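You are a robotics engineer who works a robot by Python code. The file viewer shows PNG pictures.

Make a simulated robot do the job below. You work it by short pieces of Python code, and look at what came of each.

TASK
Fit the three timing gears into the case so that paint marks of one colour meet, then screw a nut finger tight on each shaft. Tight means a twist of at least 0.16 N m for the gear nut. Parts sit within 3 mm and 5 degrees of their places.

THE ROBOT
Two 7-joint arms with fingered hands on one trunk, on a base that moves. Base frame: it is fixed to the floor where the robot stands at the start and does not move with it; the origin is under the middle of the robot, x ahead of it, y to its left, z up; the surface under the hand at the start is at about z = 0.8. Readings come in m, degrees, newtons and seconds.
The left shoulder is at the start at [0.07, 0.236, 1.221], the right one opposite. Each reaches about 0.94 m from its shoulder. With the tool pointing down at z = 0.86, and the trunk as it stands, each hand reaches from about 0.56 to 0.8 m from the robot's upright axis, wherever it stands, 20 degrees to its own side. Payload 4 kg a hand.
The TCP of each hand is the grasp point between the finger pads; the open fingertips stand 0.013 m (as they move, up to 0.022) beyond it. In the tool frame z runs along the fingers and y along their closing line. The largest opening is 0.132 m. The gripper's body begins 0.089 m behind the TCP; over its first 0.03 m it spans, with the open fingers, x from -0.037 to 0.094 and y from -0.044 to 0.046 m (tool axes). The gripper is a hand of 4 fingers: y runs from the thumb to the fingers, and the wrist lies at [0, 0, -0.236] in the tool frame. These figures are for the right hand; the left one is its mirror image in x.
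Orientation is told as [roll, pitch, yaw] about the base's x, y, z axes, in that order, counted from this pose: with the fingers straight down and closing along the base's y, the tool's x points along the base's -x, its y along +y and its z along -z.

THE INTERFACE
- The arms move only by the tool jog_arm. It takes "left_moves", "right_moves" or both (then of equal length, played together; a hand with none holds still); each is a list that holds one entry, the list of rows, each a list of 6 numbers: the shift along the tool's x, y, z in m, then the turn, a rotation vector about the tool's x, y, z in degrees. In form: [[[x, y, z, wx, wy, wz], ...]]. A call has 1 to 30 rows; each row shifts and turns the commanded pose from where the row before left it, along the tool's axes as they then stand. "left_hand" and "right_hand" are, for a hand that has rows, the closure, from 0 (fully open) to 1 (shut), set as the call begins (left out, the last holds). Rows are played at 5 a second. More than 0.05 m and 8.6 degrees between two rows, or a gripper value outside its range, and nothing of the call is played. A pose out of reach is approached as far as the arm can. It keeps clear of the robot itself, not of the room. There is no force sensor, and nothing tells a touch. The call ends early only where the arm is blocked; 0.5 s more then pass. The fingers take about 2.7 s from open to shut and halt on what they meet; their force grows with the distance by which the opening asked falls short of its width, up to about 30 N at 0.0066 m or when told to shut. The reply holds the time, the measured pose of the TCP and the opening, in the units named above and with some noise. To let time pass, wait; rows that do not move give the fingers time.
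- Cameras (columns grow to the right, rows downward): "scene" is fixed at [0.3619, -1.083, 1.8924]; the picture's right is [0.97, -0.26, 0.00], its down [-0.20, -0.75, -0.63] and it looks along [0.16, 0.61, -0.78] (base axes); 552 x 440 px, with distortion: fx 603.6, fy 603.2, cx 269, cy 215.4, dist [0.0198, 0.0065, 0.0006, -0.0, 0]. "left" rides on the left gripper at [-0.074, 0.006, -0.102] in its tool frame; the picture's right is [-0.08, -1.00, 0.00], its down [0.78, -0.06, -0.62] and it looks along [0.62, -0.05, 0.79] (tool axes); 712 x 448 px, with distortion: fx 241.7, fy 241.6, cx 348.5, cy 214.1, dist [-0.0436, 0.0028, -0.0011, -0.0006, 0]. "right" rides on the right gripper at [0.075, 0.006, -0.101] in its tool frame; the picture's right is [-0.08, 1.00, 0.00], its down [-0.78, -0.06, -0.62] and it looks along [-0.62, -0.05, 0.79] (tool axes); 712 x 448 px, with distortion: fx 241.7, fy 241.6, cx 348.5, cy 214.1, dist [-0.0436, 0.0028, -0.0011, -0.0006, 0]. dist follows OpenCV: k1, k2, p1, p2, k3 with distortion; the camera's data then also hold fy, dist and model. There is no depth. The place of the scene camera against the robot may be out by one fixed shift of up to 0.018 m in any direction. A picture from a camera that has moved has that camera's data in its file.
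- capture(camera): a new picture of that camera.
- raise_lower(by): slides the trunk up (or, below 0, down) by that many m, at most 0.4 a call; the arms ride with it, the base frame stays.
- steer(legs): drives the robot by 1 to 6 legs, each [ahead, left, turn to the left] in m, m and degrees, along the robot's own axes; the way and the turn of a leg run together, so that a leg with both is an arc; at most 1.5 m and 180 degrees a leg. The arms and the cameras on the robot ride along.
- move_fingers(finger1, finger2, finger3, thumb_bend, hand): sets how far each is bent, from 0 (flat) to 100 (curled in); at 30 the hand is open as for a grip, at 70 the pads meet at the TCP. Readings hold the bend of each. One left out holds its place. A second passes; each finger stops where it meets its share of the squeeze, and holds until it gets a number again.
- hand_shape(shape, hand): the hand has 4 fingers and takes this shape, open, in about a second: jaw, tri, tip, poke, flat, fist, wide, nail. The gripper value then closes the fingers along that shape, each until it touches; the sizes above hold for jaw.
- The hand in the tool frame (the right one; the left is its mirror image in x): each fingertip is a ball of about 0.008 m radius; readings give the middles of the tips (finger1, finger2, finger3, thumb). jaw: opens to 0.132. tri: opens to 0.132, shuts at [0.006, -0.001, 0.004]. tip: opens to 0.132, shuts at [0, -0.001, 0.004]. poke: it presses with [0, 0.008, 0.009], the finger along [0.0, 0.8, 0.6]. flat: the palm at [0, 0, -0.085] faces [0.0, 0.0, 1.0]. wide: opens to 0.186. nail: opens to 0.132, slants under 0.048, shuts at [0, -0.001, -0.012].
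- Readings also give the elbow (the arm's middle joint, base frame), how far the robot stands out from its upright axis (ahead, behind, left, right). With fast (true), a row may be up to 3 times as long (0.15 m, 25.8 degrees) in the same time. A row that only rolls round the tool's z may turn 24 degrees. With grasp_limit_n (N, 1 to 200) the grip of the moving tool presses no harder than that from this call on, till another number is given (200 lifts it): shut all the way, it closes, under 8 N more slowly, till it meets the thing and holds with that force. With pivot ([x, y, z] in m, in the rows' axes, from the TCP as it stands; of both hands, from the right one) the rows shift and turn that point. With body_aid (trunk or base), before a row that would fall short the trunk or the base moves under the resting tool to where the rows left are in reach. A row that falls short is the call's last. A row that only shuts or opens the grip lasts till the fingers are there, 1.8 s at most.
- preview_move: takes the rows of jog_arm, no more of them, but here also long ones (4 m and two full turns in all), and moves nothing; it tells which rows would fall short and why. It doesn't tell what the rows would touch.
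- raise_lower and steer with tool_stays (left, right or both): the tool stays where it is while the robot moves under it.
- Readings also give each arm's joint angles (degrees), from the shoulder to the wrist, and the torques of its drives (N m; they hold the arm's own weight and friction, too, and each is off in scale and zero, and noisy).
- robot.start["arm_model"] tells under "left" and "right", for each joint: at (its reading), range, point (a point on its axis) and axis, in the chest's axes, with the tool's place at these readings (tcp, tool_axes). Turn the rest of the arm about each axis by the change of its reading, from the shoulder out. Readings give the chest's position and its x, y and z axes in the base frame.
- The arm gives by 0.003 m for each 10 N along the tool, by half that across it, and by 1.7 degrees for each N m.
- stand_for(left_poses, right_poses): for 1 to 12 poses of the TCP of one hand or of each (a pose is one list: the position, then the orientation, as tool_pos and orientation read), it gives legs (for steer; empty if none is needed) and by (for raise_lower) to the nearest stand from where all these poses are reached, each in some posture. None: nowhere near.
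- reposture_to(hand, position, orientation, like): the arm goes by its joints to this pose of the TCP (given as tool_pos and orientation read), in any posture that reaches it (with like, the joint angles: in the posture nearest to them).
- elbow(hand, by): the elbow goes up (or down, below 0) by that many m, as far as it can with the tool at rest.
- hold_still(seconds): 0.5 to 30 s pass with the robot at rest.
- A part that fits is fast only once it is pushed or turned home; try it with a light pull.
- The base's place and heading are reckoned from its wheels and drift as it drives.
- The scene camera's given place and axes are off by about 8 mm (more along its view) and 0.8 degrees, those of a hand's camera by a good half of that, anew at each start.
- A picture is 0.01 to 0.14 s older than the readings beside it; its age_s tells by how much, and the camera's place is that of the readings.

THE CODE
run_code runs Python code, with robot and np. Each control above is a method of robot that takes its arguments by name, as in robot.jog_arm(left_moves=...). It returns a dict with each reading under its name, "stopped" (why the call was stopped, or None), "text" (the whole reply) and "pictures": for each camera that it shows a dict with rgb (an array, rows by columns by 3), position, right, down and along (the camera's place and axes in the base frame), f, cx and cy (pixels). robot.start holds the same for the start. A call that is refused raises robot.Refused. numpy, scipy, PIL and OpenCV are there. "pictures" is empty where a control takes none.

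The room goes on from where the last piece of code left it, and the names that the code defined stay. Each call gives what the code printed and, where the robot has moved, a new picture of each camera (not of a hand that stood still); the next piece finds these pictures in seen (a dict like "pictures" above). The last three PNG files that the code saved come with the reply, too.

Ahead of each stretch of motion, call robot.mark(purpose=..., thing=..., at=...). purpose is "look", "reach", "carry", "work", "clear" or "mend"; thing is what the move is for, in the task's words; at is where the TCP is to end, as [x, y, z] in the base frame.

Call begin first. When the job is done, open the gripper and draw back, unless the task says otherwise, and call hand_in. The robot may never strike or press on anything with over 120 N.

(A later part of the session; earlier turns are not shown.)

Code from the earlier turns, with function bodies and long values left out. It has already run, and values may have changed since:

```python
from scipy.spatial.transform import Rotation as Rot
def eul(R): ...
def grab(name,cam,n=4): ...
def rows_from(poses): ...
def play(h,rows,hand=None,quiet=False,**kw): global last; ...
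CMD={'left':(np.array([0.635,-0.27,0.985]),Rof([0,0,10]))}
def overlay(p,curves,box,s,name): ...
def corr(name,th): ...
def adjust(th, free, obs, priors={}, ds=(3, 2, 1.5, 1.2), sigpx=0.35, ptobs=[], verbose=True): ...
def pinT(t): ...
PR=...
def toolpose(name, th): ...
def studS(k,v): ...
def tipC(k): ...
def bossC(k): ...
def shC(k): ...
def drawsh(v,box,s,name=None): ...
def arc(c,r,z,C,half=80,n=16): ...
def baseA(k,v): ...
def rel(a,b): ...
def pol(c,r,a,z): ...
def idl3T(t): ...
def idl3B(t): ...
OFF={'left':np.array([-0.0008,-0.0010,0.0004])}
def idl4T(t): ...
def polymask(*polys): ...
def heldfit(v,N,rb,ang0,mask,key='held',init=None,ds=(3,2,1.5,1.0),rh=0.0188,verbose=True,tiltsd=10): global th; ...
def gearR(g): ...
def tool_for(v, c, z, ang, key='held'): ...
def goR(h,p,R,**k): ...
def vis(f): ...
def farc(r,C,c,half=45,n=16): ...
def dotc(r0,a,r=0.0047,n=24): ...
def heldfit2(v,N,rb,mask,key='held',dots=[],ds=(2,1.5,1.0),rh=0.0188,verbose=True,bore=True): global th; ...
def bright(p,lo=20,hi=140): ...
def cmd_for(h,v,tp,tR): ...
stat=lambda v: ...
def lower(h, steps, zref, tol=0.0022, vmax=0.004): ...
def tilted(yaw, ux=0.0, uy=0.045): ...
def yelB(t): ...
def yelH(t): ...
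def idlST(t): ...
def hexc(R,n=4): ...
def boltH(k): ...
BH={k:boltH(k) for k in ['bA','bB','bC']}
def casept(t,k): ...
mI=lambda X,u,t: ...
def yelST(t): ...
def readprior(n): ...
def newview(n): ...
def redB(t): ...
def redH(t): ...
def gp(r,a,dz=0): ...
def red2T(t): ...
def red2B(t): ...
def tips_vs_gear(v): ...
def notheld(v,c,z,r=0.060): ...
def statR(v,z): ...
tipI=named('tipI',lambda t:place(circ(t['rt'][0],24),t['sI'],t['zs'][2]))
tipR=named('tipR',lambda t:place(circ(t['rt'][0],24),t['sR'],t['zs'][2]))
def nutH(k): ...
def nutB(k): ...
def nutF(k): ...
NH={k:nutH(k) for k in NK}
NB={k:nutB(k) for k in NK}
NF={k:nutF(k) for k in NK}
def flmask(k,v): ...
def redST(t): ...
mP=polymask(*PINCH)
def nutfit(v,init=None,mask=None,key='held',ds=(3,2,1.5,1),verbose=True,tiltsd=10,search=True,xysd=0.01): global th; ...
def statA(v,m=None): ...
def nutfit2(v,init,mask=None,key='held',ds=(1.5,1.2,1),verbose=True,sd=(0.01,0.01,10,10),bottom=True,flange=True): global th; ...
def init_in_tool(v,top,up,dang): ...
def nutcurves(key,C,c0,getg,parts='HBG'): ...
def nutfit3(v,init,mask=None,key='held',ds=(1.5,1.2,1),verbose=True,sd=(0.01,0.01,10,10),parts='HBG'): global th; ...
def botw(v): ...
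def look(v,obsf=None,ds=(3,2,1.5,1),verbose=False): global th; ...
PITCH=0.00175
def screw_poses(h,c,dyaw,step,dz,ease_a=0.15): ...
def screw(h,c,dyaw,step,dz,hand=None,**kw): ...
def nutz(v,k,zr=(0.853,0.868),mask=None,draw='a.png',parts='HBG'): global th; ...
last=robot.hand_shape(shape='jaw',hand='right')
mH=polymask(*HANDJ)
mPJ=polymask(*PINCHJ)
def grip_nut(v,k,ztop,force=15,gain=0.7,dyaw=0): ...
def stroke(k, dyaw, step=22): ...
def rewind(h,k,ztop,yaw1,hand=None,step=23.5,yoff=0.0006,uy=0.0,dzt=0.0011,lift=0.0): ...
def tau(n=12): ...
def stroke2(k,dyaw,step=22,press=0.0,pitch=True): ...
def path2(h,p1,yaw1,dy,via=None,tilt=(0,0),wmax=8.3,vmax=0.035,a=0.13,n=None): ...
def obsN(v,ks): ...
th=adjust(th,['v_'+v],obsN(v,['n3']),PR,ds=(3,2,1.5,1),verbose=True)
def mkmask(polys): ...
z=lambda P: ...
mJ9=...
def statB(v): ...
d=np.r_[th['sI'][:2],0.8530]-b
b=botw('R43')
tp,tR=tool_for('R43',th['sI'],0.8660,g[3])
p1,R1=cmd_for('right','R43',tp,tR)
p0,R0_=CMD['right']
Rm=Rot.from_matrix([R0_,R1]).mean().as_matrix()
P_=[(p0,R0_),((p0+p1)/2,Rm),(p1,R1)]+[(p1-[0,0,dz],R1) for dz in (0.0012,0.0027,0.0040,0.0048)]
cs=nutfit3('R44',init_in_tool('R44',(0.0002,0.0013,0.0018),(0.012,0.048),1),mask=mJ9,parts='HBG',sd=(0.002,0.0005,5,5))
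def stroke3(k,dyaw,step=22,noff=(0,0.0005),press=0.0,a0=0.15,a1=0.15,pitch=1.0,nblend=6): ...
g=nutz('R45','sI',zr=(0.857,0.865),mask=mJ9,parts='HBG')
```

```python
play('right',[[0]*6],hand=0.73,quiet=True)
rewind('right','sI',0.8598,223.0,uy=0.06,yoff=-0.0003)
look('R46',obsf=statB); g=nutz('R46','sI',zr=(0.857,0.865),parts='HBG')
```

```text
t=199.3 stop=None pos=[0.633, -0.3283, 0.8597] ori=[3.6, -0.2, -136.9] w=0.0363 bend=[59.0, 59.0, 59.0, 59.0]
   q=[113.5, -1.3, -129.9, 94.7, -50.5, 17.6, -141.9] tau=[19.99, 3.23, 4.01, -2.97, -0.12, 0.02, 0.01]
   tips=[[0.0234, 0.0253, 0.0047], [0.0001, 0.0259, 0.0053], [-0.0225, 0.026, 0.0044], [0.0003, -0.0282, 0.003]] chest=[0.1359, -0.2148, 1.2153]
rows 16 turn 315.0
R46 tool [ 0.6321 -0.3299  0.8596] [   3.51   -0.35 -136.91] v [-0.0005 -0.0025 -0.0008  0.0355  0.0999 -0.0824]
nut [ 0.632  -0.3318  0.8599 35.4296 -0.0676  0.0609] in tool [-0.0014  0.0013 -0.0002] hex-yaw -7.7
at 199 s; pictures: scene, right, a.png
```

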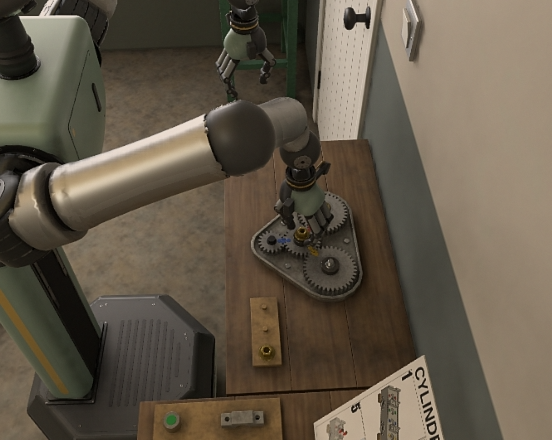

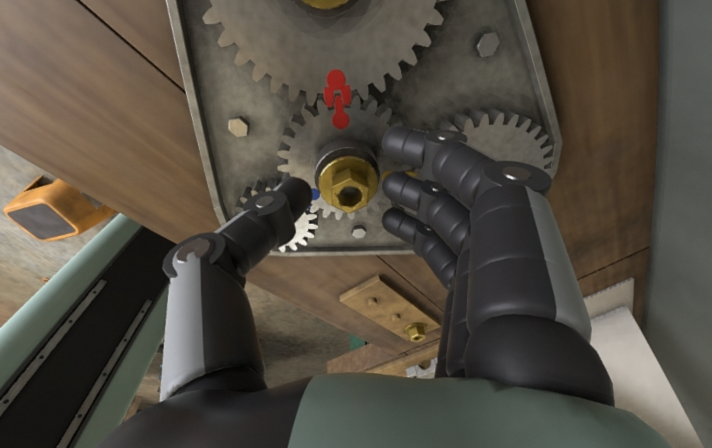

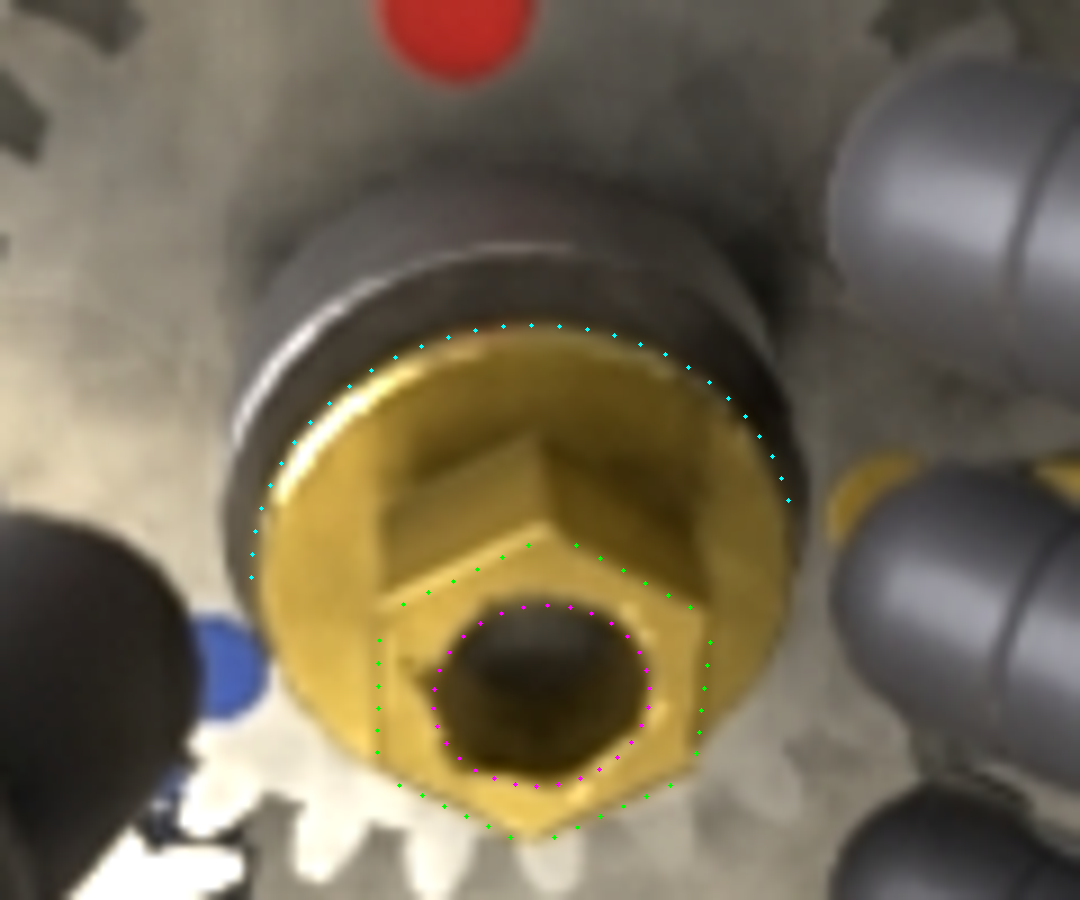

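```python
def grip2(v,k,ztop,force=15,gain=0.7,dyaw=0,hand=0.92,ny=0.0):
    pos,Rt=toolpose(v,th); want=np.r_[th[k][:2],ztop+0.0011]-Rt@[0,ny,0]; d=(want-pos)*gain
    p0,R0_=CMD['right']; R1=Rot.from_euler('z',dyaw,degrees=True).as_matrix()@R0_
    rows=rows_from([(p0,R0_),(p0+d,R1)])+[[0]*6]*3
    play('right',rows,hand=hand,grasp_limit_n=force,quiet=True); CMD['right']=(p0+d,R1); ft=np.array(last['right_fingertips']); print('grip corr',d.round(4),last['right_bend'],ft[1],ft[3],last['right_joint torques'][4:])
nv=[47]
def vn():
    nv[0]+=1; return 'R%d'%(nv[0]-1)
def turn_to(k,yaw1,**kw):
    y0=eul(CMD['right'][1])[2]; dy=-((y0-yaw1)%360); stroke3(k,dy,**kw); return dy
grip2('R46','sI',0.8598,dyaw=-5,gain=0.6)
dy=turn_to('sI',-96,step=23,noff=(0,0.0005),press=0.0005)
v=vn(); look(v,obsf=statB); g=nutz(v,'sI',zr=(0.855,0.862),mask=mJ9,parts='HBG')
```

```text
grip corr [-0.0001 -0.0011  0.0008] [70.0, 64.0, 70.0, 65.0] [0.0002 0.0174 0.0058] [ 0.0002 -0.0143  0.0016] [-0.55, -0.66, 0.12]
t=204.2 stop=None pos=[0.6299, -0.3329, 0.858] ori=[3.4, -0.2, -96.3] w=0.0126 bend=[72.0, 64.0, 71.0, 66.0]
   q=[95.7, 9.7, -105.2, 92.3, -74.8, 1.7, 165.6] tau=[20.13, -0.8, 7.55, -1.45, 1.14, -0.99, 0.07]
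   tips=[[0.0226, 0.0067, 0.0029], [0.0, 0.0184, 0.0062], [-0.0226, 0.0066, 0.0037], [-0.0003, -0.0157, 0.0031]] chest=[0.1348, -0.2177, 1.2154]
rows 16 cmd [ 0.6315 -0.3314  0.8601] [  3.4   0.  -96. ]
R47 tool [ 0.6308 -0.3326  0.8595] [  3.31  -0.1  -96.24] v [-0.0004 -0.0007 -0.0015 -0.0702  0.0361  0.0317]
nut [ 0.6321 -0.3318  0.8579 19.606   0.0068 -0.0376] in tool [0.0009 0.0011 0.0016] hex-yaw -4.2
at 204 s; pictures: scene, right, a.png
```

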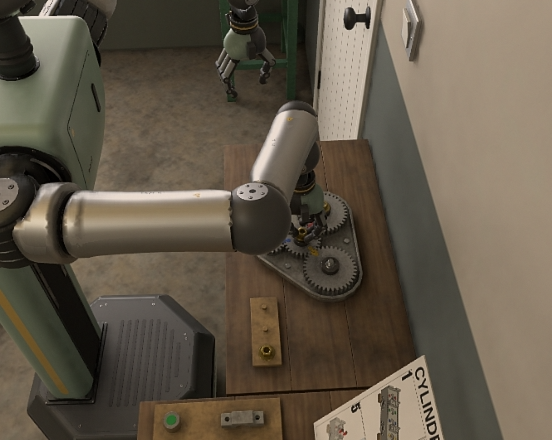

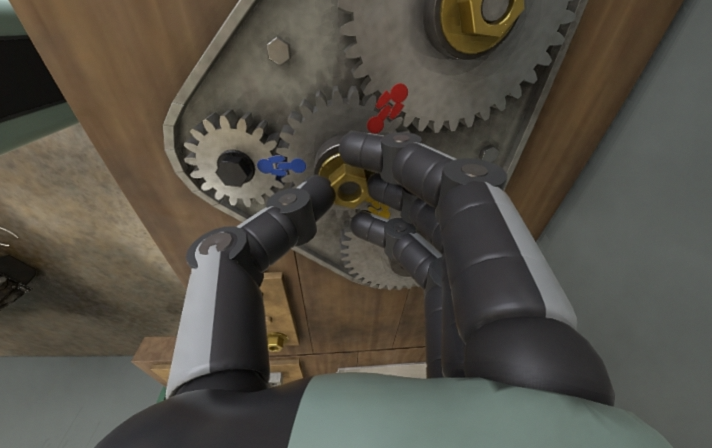

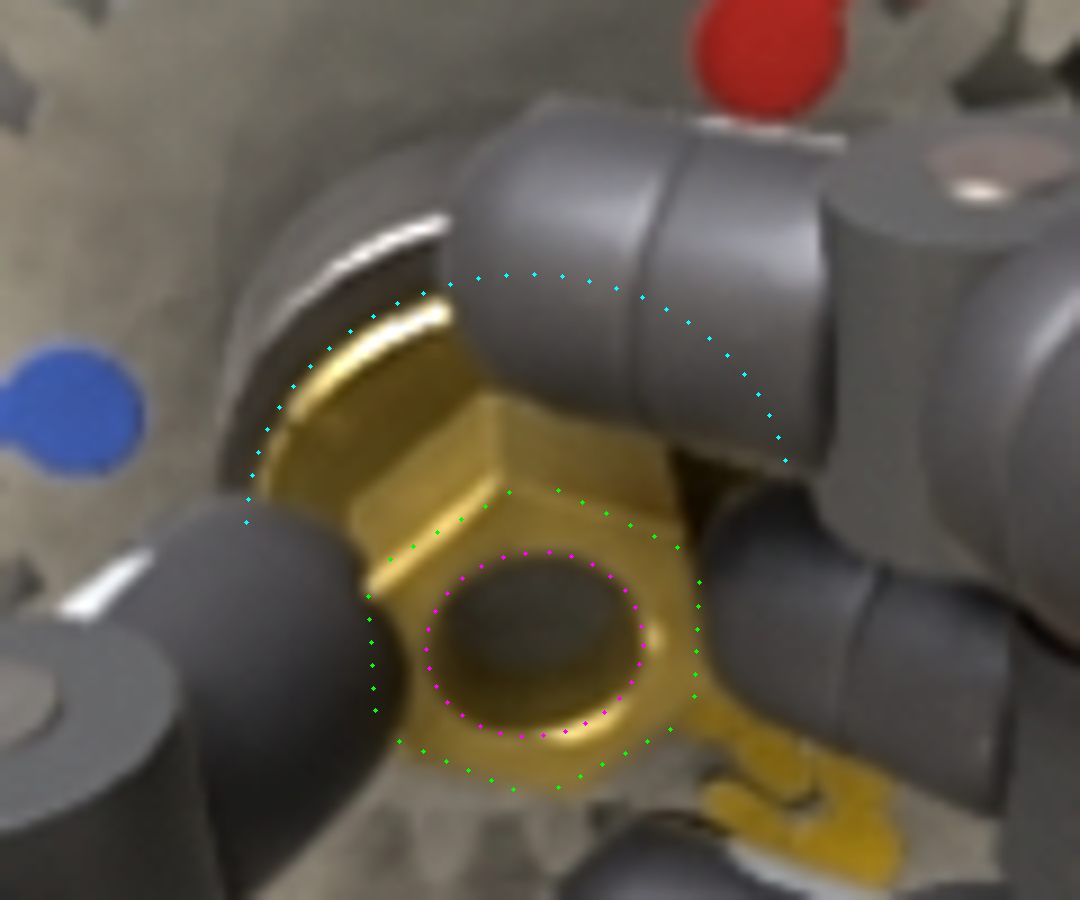

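```python
def back_and_look(k,zexp,yaw1,obsf,uy=0.06):
    play('right',[[0]*6],hand=0.73,quiet=True)
    rewind('right',k,zexp,yaw1,uy=uy,yoff=0.0,dzt=0.0016)
    v=vn(); pos,Rt=look(v,obsf=obsf); g=nutz(v,k,zr=(zexp-0.002,zexp+0.002),parts='HBG',draw='b.png')
    return v,g,(g[3]-eul(Rt)[2]+30)%60-30
v,g,dh=back_and_look('sI',0.8582,213,statB)
assert abs(g[2]-0.8582)<0.0009 and abs(dh)<8
grip2(v,'sI',g[2],dyaw=dh*0.8,gain=0.6)
dy=turn_to('sI',-97,step=23,noff=(0,0.0005),press=0.0005)
```

```text
t=209.4 stop=None pos=[0.6336, -0.3285, 0.8591] ori=[3.4, -0.2, -147.0] w=0.0364 bend=[59.0, 59.0, 59.0, 59.0]
   q=[112.7, -1.3, -129.2, 93.7, -51.9, 17.9, -132.6] tau=[20.02, 3.26, 4.29, -2.8, -0.11, 0.05, -0.01]
   tips=[[0.0232, 0.0261, 0.0055], [0.0007, 0.0267, 0.0046], [-0.0232, 0.026, 0.0052], [-0.0002, -0.0279, 0.0028]] chest=[0.1374, -0.216, 1.216]
rows 16 turn 309.0
R48 tool [ 0.6326 -0.3305  0.859 ] [   3.39   -0.31 -147.  ] v [ 0.     -0.0013 -0.001   0.0823  0.0452  0.0315]
nut [ 0.632  -0.3319  0.8587 30.2814 -0.0774  0.0534] in tool [-0.0013  0.0008  0.0003] hex-yaw -2.7
grip corr [-0.0003 -0.0008  0.0005] [68.0, 64.0, 69.0, 65.0] [0.0007 0.0167 0.0062] [-0.0002 -0.0156  0.0028] [-0.32, -0.24, 0.07]
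t=214.3 stop=None pos=[0.6301, -0.3313, 0.8577] ori=[3.3, -0.4, -97.3] w=0.013 bend=[71.0, 63.0, 72.0, 66.0]
   q=[95.6, 9.1, -106.0, 92.0, -74.4, 1.6, 166.8] tau=[21.25, 0.56, 7.31, -2.05, 1.25, -1.29, 0.08]
   tips=[[0.0233, 0.007, 0.003], [-0.0006, 0.0181, 0.0058], [-0.0229, 0.006, 0.0024], [-0.0003, -0.0146, 0.0031]] chest=[0.1339, -0.2159, 1.2192]
rows 16 cmd [ 0.6315 -0.3314  0.8587] [  3.4   0.  -97. ]
at 214 s; pictures: scene, b.png
```

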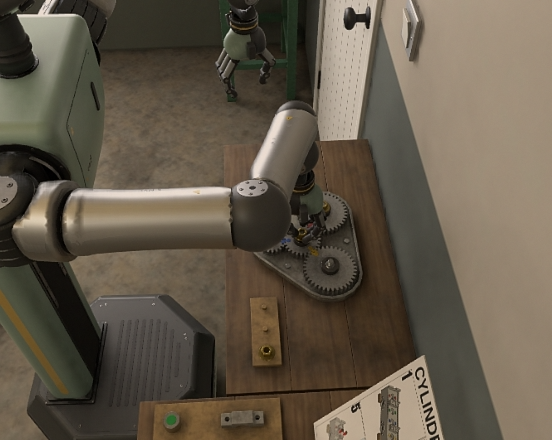

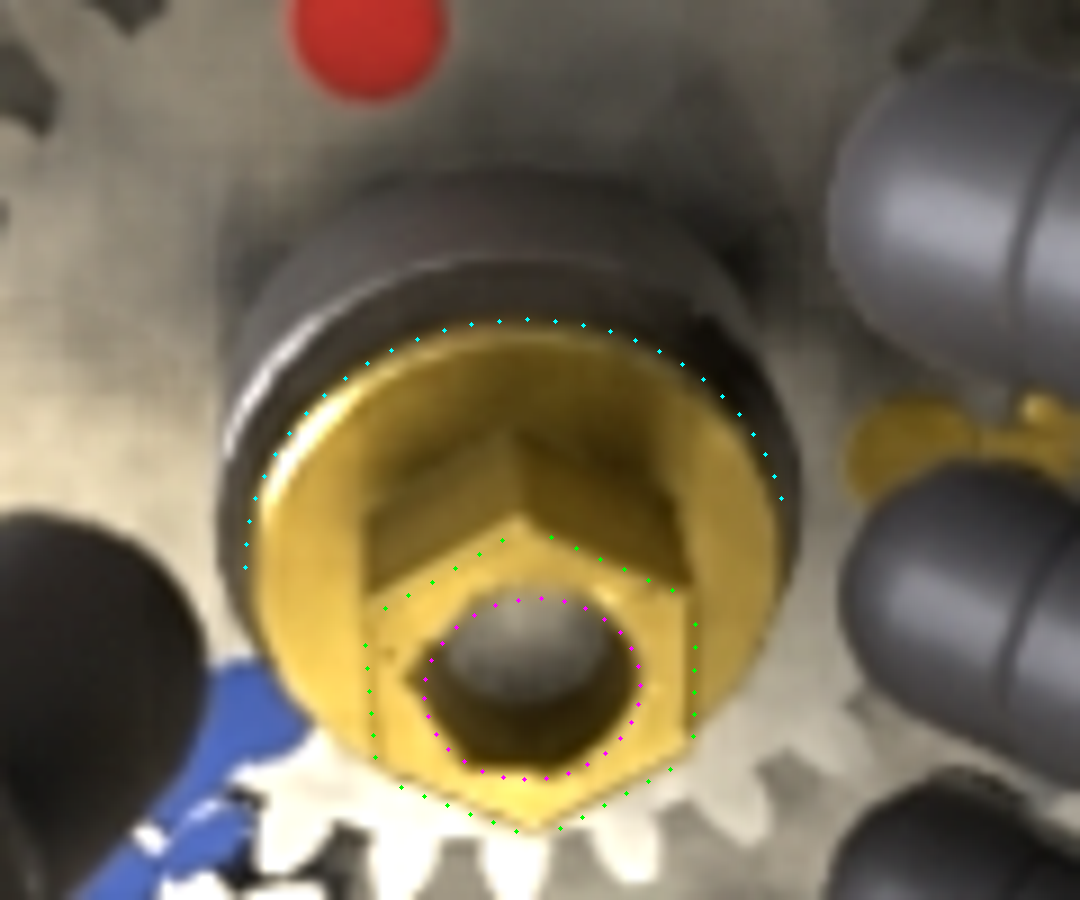

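```python
v,g,dh=back_and_look('sI',0.8569,210,statB)
assert abs(g[2]-0.8569)<0.0009 and abs(dh)<8
grip2(v,'sI',g[2]-0.0002,dyaw=dh*0.8,gain=0.6)
dy=turn_to('sI',-97,step=23,noff=(0,0.0005),press=0.0005)
```

```text
t=219.5 stop=None pos=[0.6321, -0.3296, 0.8568] ori=[3.3, 0.0, -150.0] w=0.0362 bend=[60.0, 59.0, 59.0, 59.0]
   q=[112.0, -1.2, -129.0, 93.5, -52.2, 17.5, -129.9] tau=[19.52, 3.48, 4.51, -2.7, -0.12, -0.19, -0.06]
   tips=[[0.0232, 0.0257, 0.0054], [0.0003, 0.026, 0.0052], [-0.0232, 0.026, 0.004], [0.0, -0.0285, 0.0028]] chest=[0.136, -0.2163, 1.2181]
rows 16 turn 307.0
R49 tool [ 0.632  -0.3301  0.8571] [   3.27   -0.12 -150.02] v [-0.0001 -0.0005 -0.0006  0.0264 -0.0666 -0.0546]
nut [ 0.6319 -0.3318  0.8573 31.0019 -0.0223  0.0249] in tool [-0.0009  0.0014 -0.0001] hex-yaw 1.0
grip corr [-0.     -0.001   0.0007] [70.0, 64.0, 70.0, 65.0] [-0.0002  0.0171  0.0057] [ 0.0005 -0.0144  0.0031] [-0.45, -0.48, 0.07]
t=224.4 stop=None pos=[0.6319, -0.3318, 0.8568] ori=[3.0, -0.1, -97.4] w=0.0124 bend=[70.0, 65.0, 70.0, 65.0]
   q=[95.3, 9.2, -106.3, 91.6, -73.8, 1.6, 166.6] tau=[20.87, 0.31, 6.28, -1.4, 0.39, -0.53, 0.05]
   tips=[[0.0232, 0.01, 0.004], [-0.0004, 0.0154, 0.0061], [-0.0231, 0.0086, 0.0044], [-0.0005, -0.0169, 0.0033]] chest=[0.136, -0.2155, 1.2203]
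rows 16 cmd [ 0.6315 -0.3314  0.8576] [  3.4   0.  -97. ]
at 224 s; pictures: scene, b.png
```

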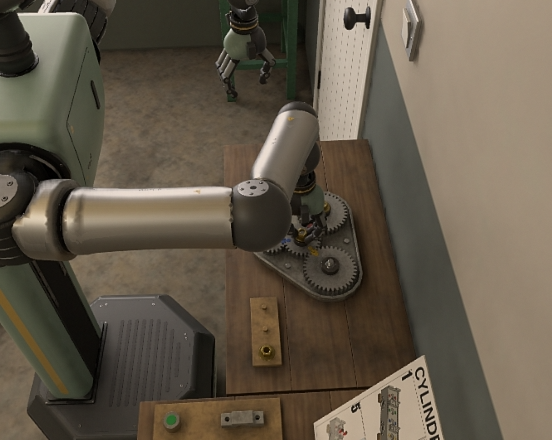

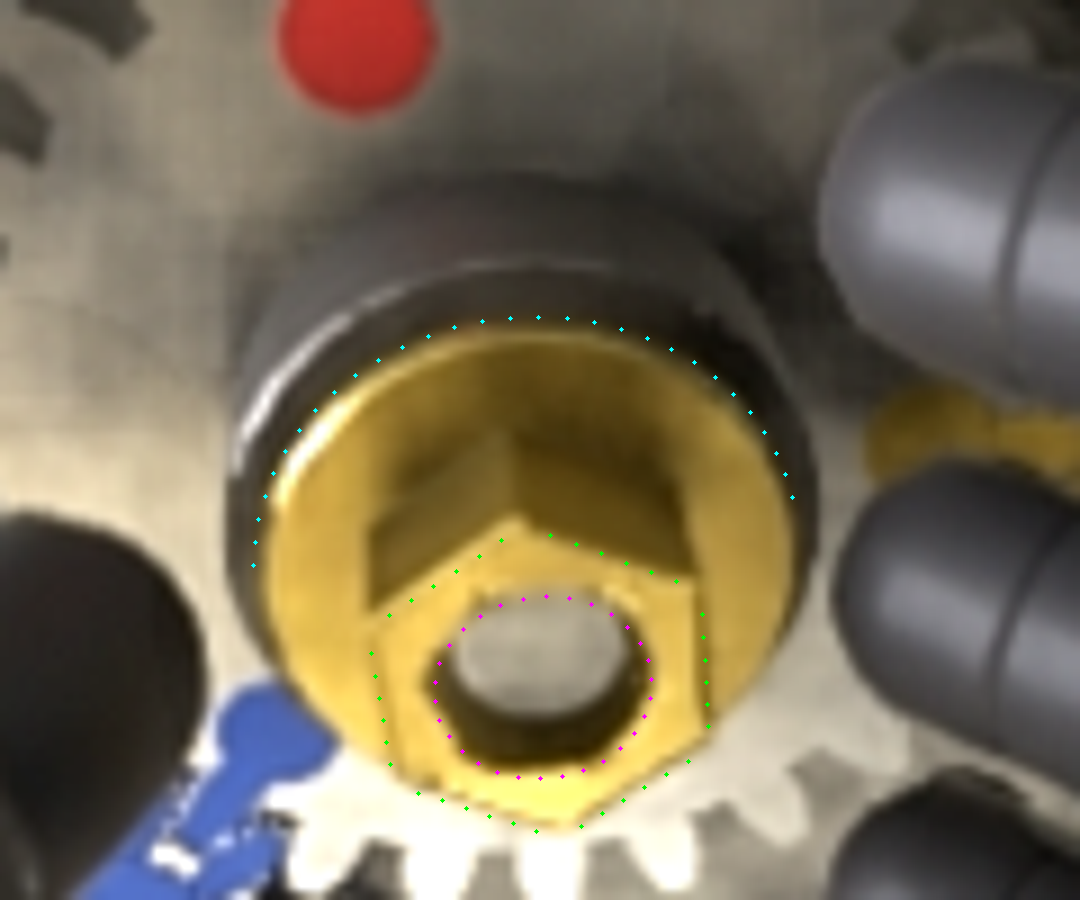

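```python
v,g,dh=back_and_look('sI',0.8557,212,statB,uy=0.07)
assert abs(g[2]-0.8557)<0.0009 and abs(dh)<8
grip2(v,'sI',g[2]-0.0002,force=25,dyaw=dh*0.8,gain=0.6,hand=0.96)
stroke3('sI',-150,step=22,noff=(0,0.001),press=0.001)
v=vn(); look(v,obsf=statB); g=nutz(v,'sI',zr=(0.853,0.857),mask=mPJ,parts='HB')
```

```text
t=229.6 stop=None pos=[0.6325, -0.3306, 0.8557] ori=[4.2, -0.3, -147.9] w=0.0362 bend=[59.0, 59.0, 60.0, 59.0]
   q=[111.8, -2.1, -129.5, 93.4, -52.1, 16.8, -131.6] tau=[19.63, 3.51, 4.44, -2.96, -0.15, -0.13, 0.04]
   tips=[[0.0231, 0.0261, 0.0052], [-0.0002, 0.0259, 0.0046], [-0.0231, 0.025, 0.0055], [0.0002, -0.0285, 0.0027]] chest=[0.137, -0.2148, 1.2207]
rows 16 turn 309.0
R50 tool [ 0.6317 -0.3299  0.856 ] [   4.13   -0.34 -147.77] v [-0.0007 -0.0014 -0.0008  0.0896  0.1089 -0.0263]
nut [ 0.632  -0.3318  0.8557 29.4809 -0.0534  0.0088] in tool [-0.0008  0.0017  0.0004] hex-yaw -2.7
grip corr [ 0.0002 -0.0011  0.0003] [73.0, 64.0, 73.0, 66.0] [-0.0003  0.018   0.0044] [ 0.0004 -0.013   0.0026] [-0.97, -1.18, 0.03]
t=233.1 stop=None pos=[0.6366, -0.3352, 0.8567] ori=[4.0, 0.3, 59.8] w=0.0109 bend=[74.0, 64.0, 74.0, 67.0]
   q=[97.7, 7.0, -111.4, 84.8, -70.1, 13.3, 5.1] tau=[18.63, -3.06, 6.98, -0.41, 0.98, 1.12, 0.07]
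   tips=[[0.0228, 0.002, 0.0002], [0.0005, 0.0182, 0.0051], [-0.0235, 0.0016, 0.0], [-0.0004, -0.0122, 0.0018]] chest=[0.1362, -0.2177, 1.2246]
rows 8 cmd [ 0.6329 -0.332   0.8563] [ 4.   0.  59.8]
R51 tool [ 0.6352 -0.334   0.8561] [ 3.96  0.28 59.82] v [ 0.0009 -0.0013 -0.0022 -0.1035 -0.1523  0.0518]
nut [ 0.632  -0.3317  0.8547  0.6292 -0.0504  0.013 ] in tool [-0.0003  0.0038  0.0017] hex-yaw 0.8
at 233 s; pictures: scene, right, b.png, a.png
```

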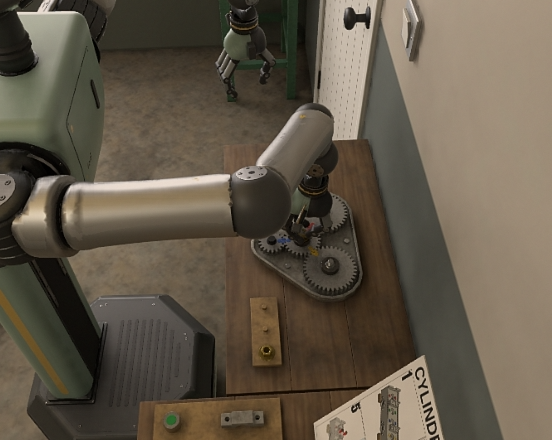

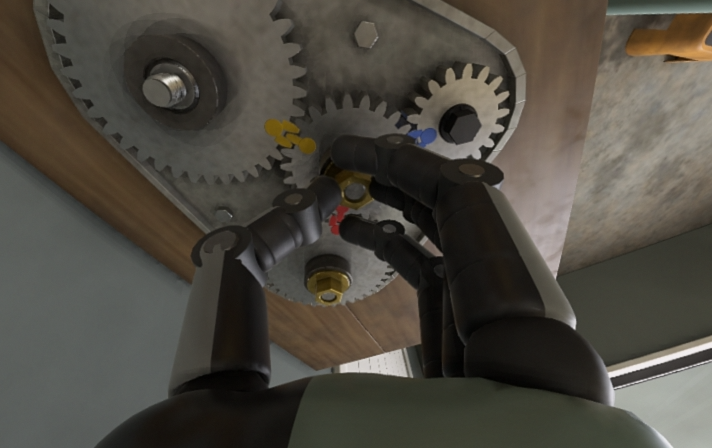

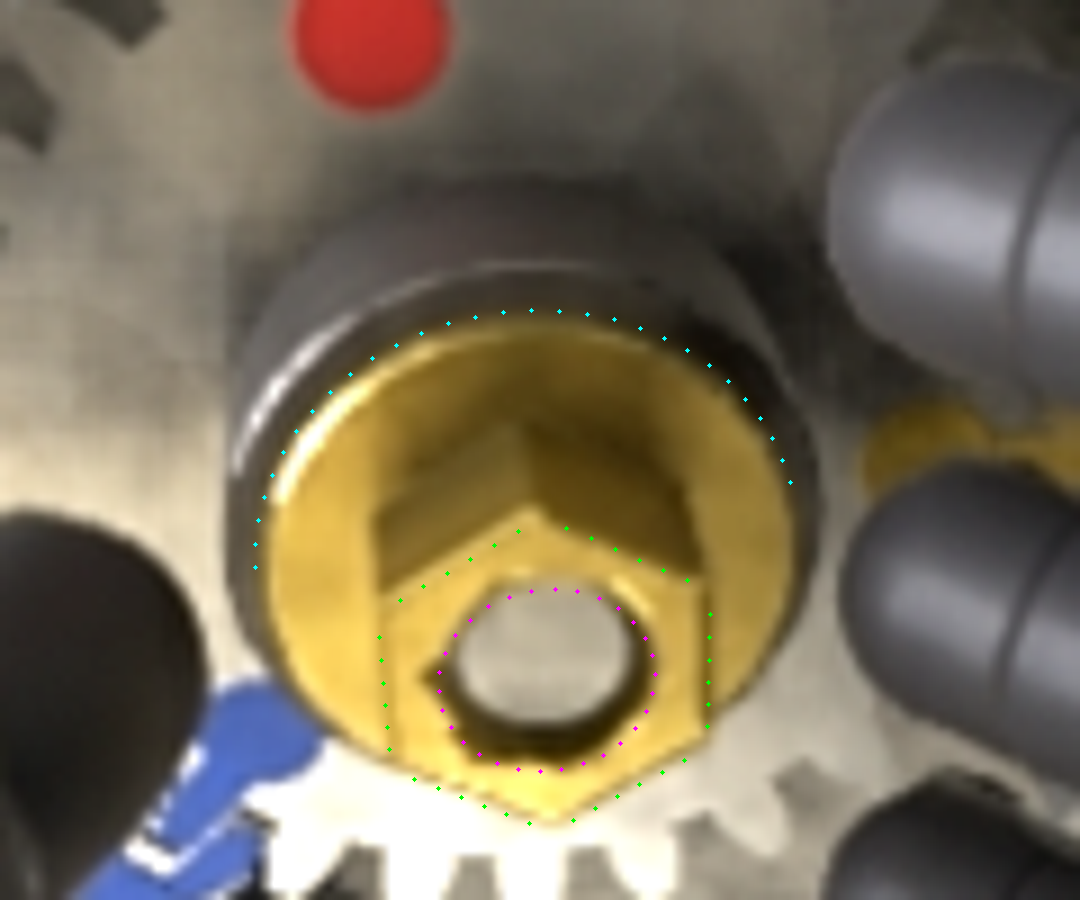

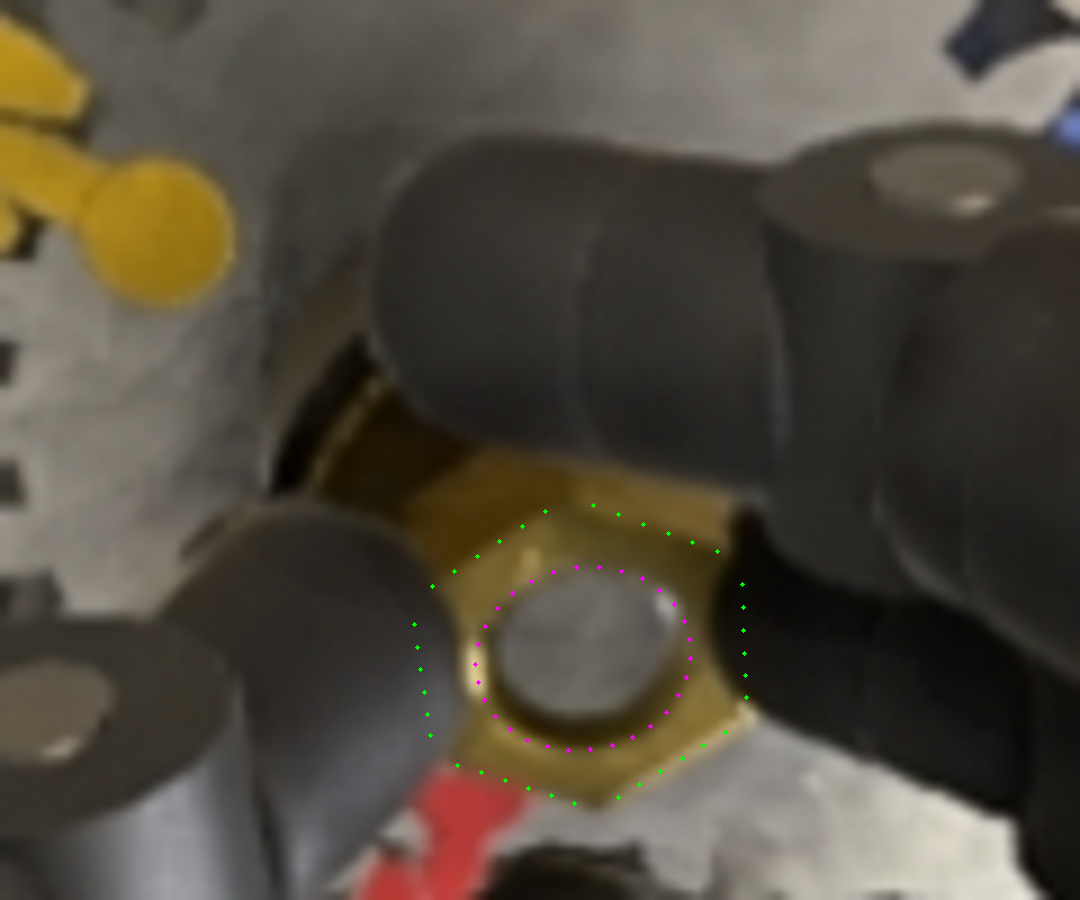

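```python
def creep(k,ymin,seg=38,thr=0.22):
    while True:
        y0=eul(CMD['right'][1])[2]; room=(y0-ymin)%360
        if room<5 or room>340: return False
        stroke3(k,-min(seg,room),step=18,noff=(0,0.001),a0=0.3,a1=0.3)
        if last['right_joint torques'][6]>thr: return True
print(creep('sI',-97))
v=vn(); look(v,obsf=statB); g=nutz(v,'sI',zr=(0.852,0.857),mask=mPJ,parts='HB')
```

```text
t=234.1 stop=None pos=[0.6321, -0.3344, 0.8569] ori=[3.7, 0.4, 21.8] w=0.011 bend=[74.0, 64.0, 74.0, 67.0]
   q=[95.2, 10.0, -107.9, 87.4, -70.9, 8.8, 42.8] tau=[18.3, -2.75, 7.54, -0.63, 1.74, 0.27, 0.04]
   tips=[[0.0228, 0.002, 0.0002], [-0.0002, 0.0181, 0.0047], [-0.0235, 0.0016, 0.0], [0.0001, -0.0132, 0.0017]] chest=[0.1357, -0.2169, 1.227]
rows 3 cmd [ 0.6324 -0.3324  0.8561] [ 4.   0.  21.8]
t=235.2 stop=None pos=[0.6306, -0.334, 0.8557] ori=[3.9, 0.2, -16.2] w=0.0106 bend=[74.0, 64.0, 74.0, 67.0]
   q=[93.2, 12.2, -104.7, 90.6, -72.2, 3.7, 81.6] tau=[20.69, -1.98, 7.96, -1.41, 1.82, -0.77, 0.06]
   tips=[[0.0231, 0.0006, -0.0001], [-0.0002, 0.0181, 0.0047], [-0.0235, 0.0016, 0.0], [0.0002, -0.0131, 0.0028]] chest=[0.1346, -0.2171, 1.2258]
rows 3 cmd [ 0.6317 -0.3324  0.8559] [  4.    0.  -16.2]
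t=236.3 stop=None pos=[0.6296, -0.3322, 0.8563] ori=[3.6, -0.1, -53.8] w=0.0093 bend=[73.0, 65.0, 74.0, 67.0]
   q=[94.7, 11.3, -106.8, 92.8, -70.9, 1.7, 122.1] tau=[19.41, -0.84, 6.99, -2.09, 1.47, -1.41, 0.24]
   tips=[[0.0229, 0.0017, 0.0007], [-0.0001, 0.0167, 0.0052], [-0.0227, 0.001, 0.0009], [0.0, -0.0139, 0.0035]] chest=[0.1343, -0.2169, 1.226]
rows 3 cmd [ 0.6312 -0.3321  0.8558] [  4.    0.  -54.2]
True
R52 tool [ 0.6297 -0.3331  0.8557] [  3.44  -0.18 -53.8 ] v [-0.0007 -0.001  -0.0012 -0.1206  0.0665  0.0116]
nut [ 0.632  -0.3318  0.8542 18.9143  0.0402 -0.0042] in tool [-0.0003  0.0026  0.0017] hex-yaw 12.7
at 236 s; pictures: scene, right, a.png
```

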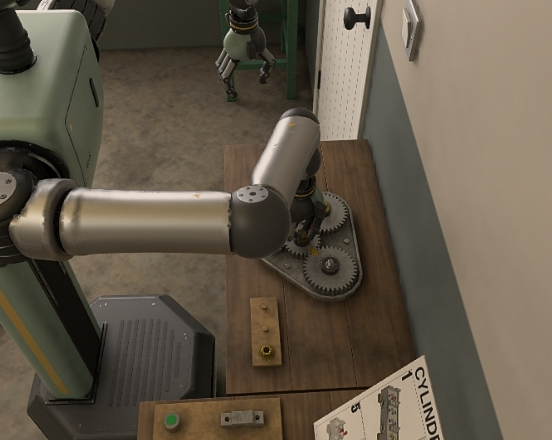

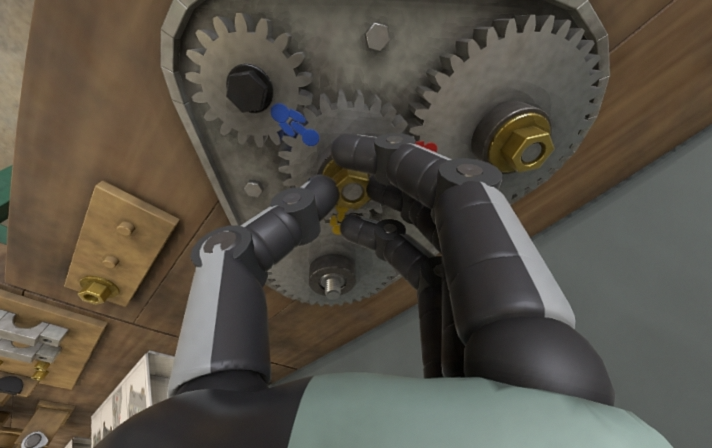

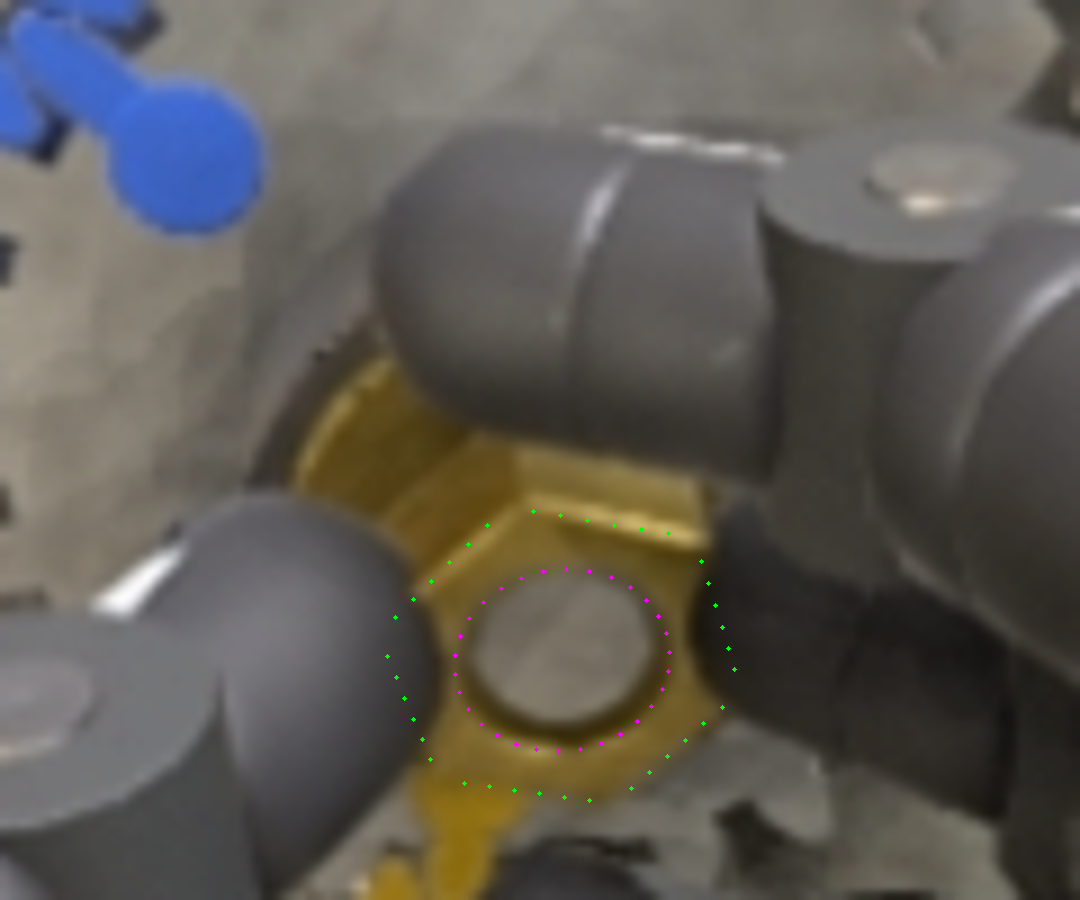

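```python
def snug(d):
    p0,R0_=CMD['right']; P_=[(p0,Rot.from_euler('z',-d*x,degrees=True).as_matrix()@R0_) for x in (0,0.4,0.8,1)]
    play('right',rows_from(P_)); CMD['right']=P_[-1]; print('cmd yaw',eul(P_[-1][1])[2].round(2))
snug(12)
v=vn(); look(v,obsf=statB); g=nutz(v,'sI',zr=(0.852,0.857),mask=mPJ,parts='HB')
```

```text
t=237.3 stop=None pos=[0.63, -0.3325, 0.8565] ori=[3.9, 0.1, -65.4] w=0.0096 bend=[73.0, 64.0, 73.0, 67.0]
   q=[95.0, 10.8, -108.1, 92.9, -69.9, 1.4, 134.3] tau=[20.2, 0.58, 6.6, -1.87, 1.11, -1.32, 0.37]
   tips=[[0.0232, 0.0029, 0.0008], [0.0005, 0.0179, 0.006], [-0.023, 0.0017, 0.0], [0.0, -0.0139, 0.0035]] chest=[0.1344, -0.2161, 1.2314]
cmd yaw -66.2
R53 tool [ 0.6299 -0.3335  0.856 ] [  3.69   0.04 -65.47] v [-0.001  -0.0006 -0.0002 -0.0789  0.0633  0.0285]
nut [ 0.632  -0.3318  0.8537  9.1817 -0.0399 -0.0478] in tool [0.0007 0.0025 0.0024] hex-yaw 14.7
at 237 s; pictures: scene, right, a.png
```

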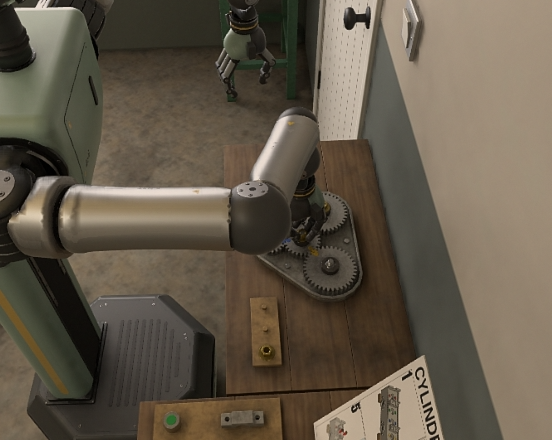

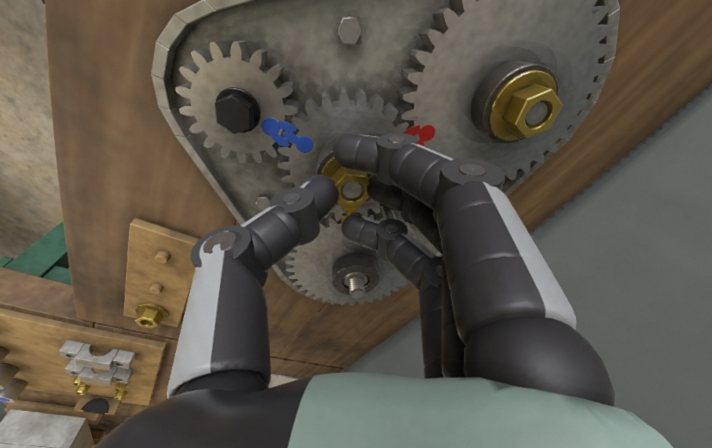

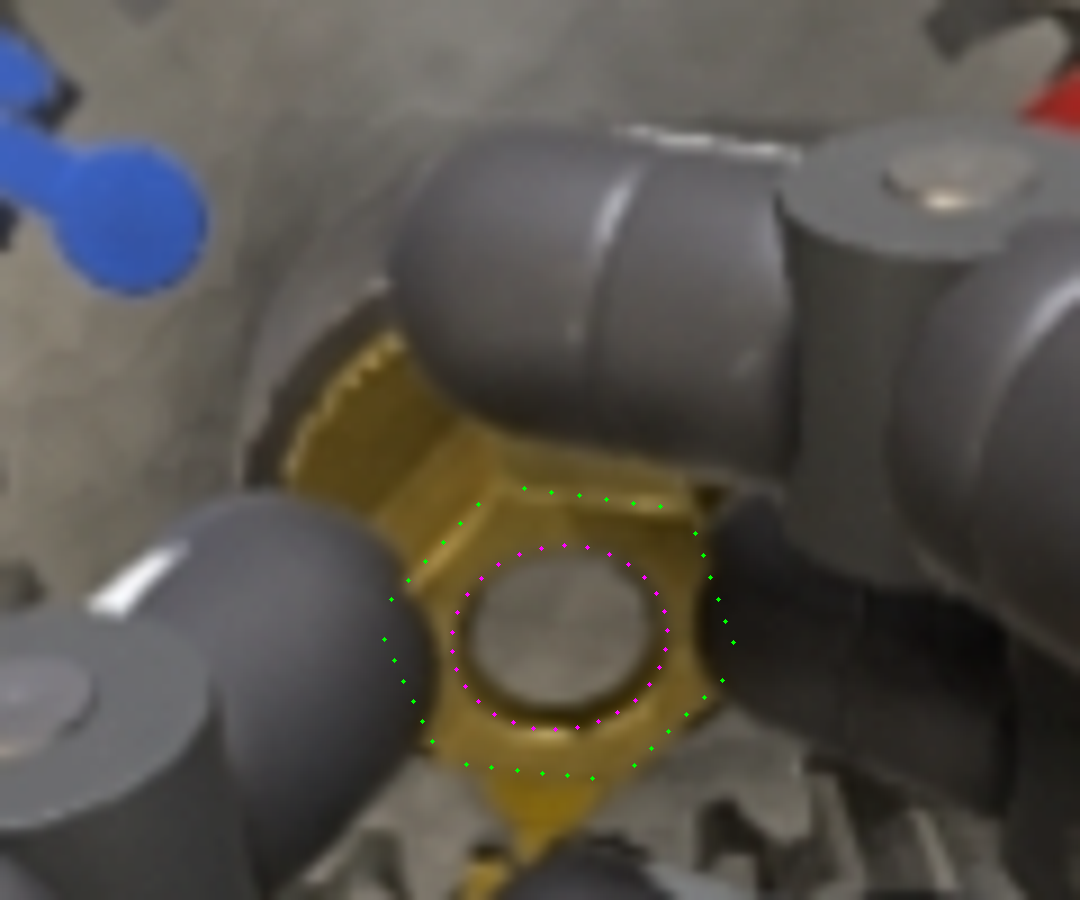

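```python
tR=tilted(108.4,0.0,0.05); e=eul(tR); tgt=np.r_[th['n3'][:2],0.848]-[0.001,0.001,0]
P_=path2('right',tgt,108.4,174,via=[[0.6315,-0.332,0.95],[0.4915,-0.5645,0.93]],tilt=e[:2],a=0.18)
rows=rows_from(P_); print(len(rows)); print(np.array([np.r_[p,eul(R)[2]] for p,R in P_]).round(3)[:8])
t=robot.preview_move(right_moves=[rows])['text']; print(t)
if t.startswith('every row is in reach') and len(rows)<=30:
    robot.mark(purpose='clear',thing='gear nut',at=[0.632,-0.3318,0.856])
    play('right',[[0]*6],hand=0.73)
    robot.mark(purpose='reach',thing='gear nut',at=[0.4922,-0.5637,0.824])
    play('right',rows); CMD['right']=P_[-1]
    v=vn(); grab(v,'right'); newview(v)
    ob=[(v,yelST,mH),(v,tipR,mH),(v,NH['n3'],mP),(v,NB['n3'],mP),(v,NF['n3'],flmask('n3',v))]
    th=adjust(th,['v_'+v],ob,PR,ds=(4,3,2,1.5,1),verbose=True); pos,Rt=toolpose(v,th); print(v,pos.round(4),eul(Rt).round(2),th['v_'+v].round(4))
    print('n3 in tool',(Rt.T@(np.r_[th['n3'][:2],th['nut'][3]]-pos)).round(4))
    cs=[f(th)[0] for _,f,_ in ob]
    overlay(bright(corr(v,th),0,170),cs,(290,100,410,220),8,'a.png')
    overlay(bright(corr(v,th),0,170),cs,(0,150,260,400),4,'b.png')
```

```text
25
[[  0.631  -0.332   0.856 -66.198]
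 [  0.631  -0.332   0.859 -64.322]
 [  0.631  -0.333   0.864 -60.643]
 [  0.63   -0.335   0.872 -55.161]
 [  0.627  -0.339   0.881 -47.876]
 [  0.623  -0.346   0.89  -39.761]
 [  0.617  -0.356   0.899 -31.646]
 [  0.609  -0.369   0.906 -23.531]]
every row is in reach
right fingertips at the last pose, as now bent (base frame): [[0.497, -0.586, 0.846], [0.476, -0.569, 0.841], [0.483, -0.542, 0.846], [0.506, -0.559, 0.843]]
t=239.0 stop=None pos=[0.6307, -0.3307, 0.8539] ori=[3.7, 0.0, -66.0] w=0.0371 bend=[60.0, 59.0, 59.0, 58.0]
   q=[94.9, 10.5, -108.1, 92.5, -69.9, 1.3, 134.9] tau=[20.65, 1.2, 6.27, -0.83, 0.01, -0.02, -0.02]
   tips=[[0.0237, 0.0246, 0.0049], [0.0, 0.0259, 0.0048], [-0.0229, 0.0244, 0.0045], [-0.0001, -0.028, 0.0032]] chest=[0.1363, -0.2162, 1.2318]
t=244.5 stop=None pos=[0.4923, -0.5638, 0.8473] ori=[2.9, -0.1, 108.6] w=0.0367 bend=[59.0, 59.0, 59.0, 59.0]
   q=[106.7, 46.5, -126.3, 119.0, -65.8, 0.4, -53.3] tau=[15.85, -1.77, 5.17, -0.45, -0.15, 0.14, -0.04]
   tips=[[0.0237, 0.0246, 0.0049], [0.0, 0.0259, 0.0048], [-0.0223, 0.0254, 0.0047], [-0.0001, -0.028, 0.0032]] chest=[0.1352, -0.2178, 1.23]
R54:yelST:292/0.16 R54:tipR:13/0.49 R54:n3H:23/0.28 R54:n3B:24/0.23 R54:n3F:25/0.36
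v_R54 [ 0.0011 -0.0006  0.0005 -0.0928 -0.0808  0.0229] +- [0.0002 0.0001 0.0002 0.0393 0.043  0.0271]
R54 [ 0.4921 -0.5638  0.8469] [  2.89  -0.04 108.62] [ 0.0011 -0.0006  0.0005 -0.0928 -0.0808  0.0229]
n3 in tool [-0.0001 -0.0014  0.0241]
at 244 s; pictures: scene, right, a.png, b.png
```

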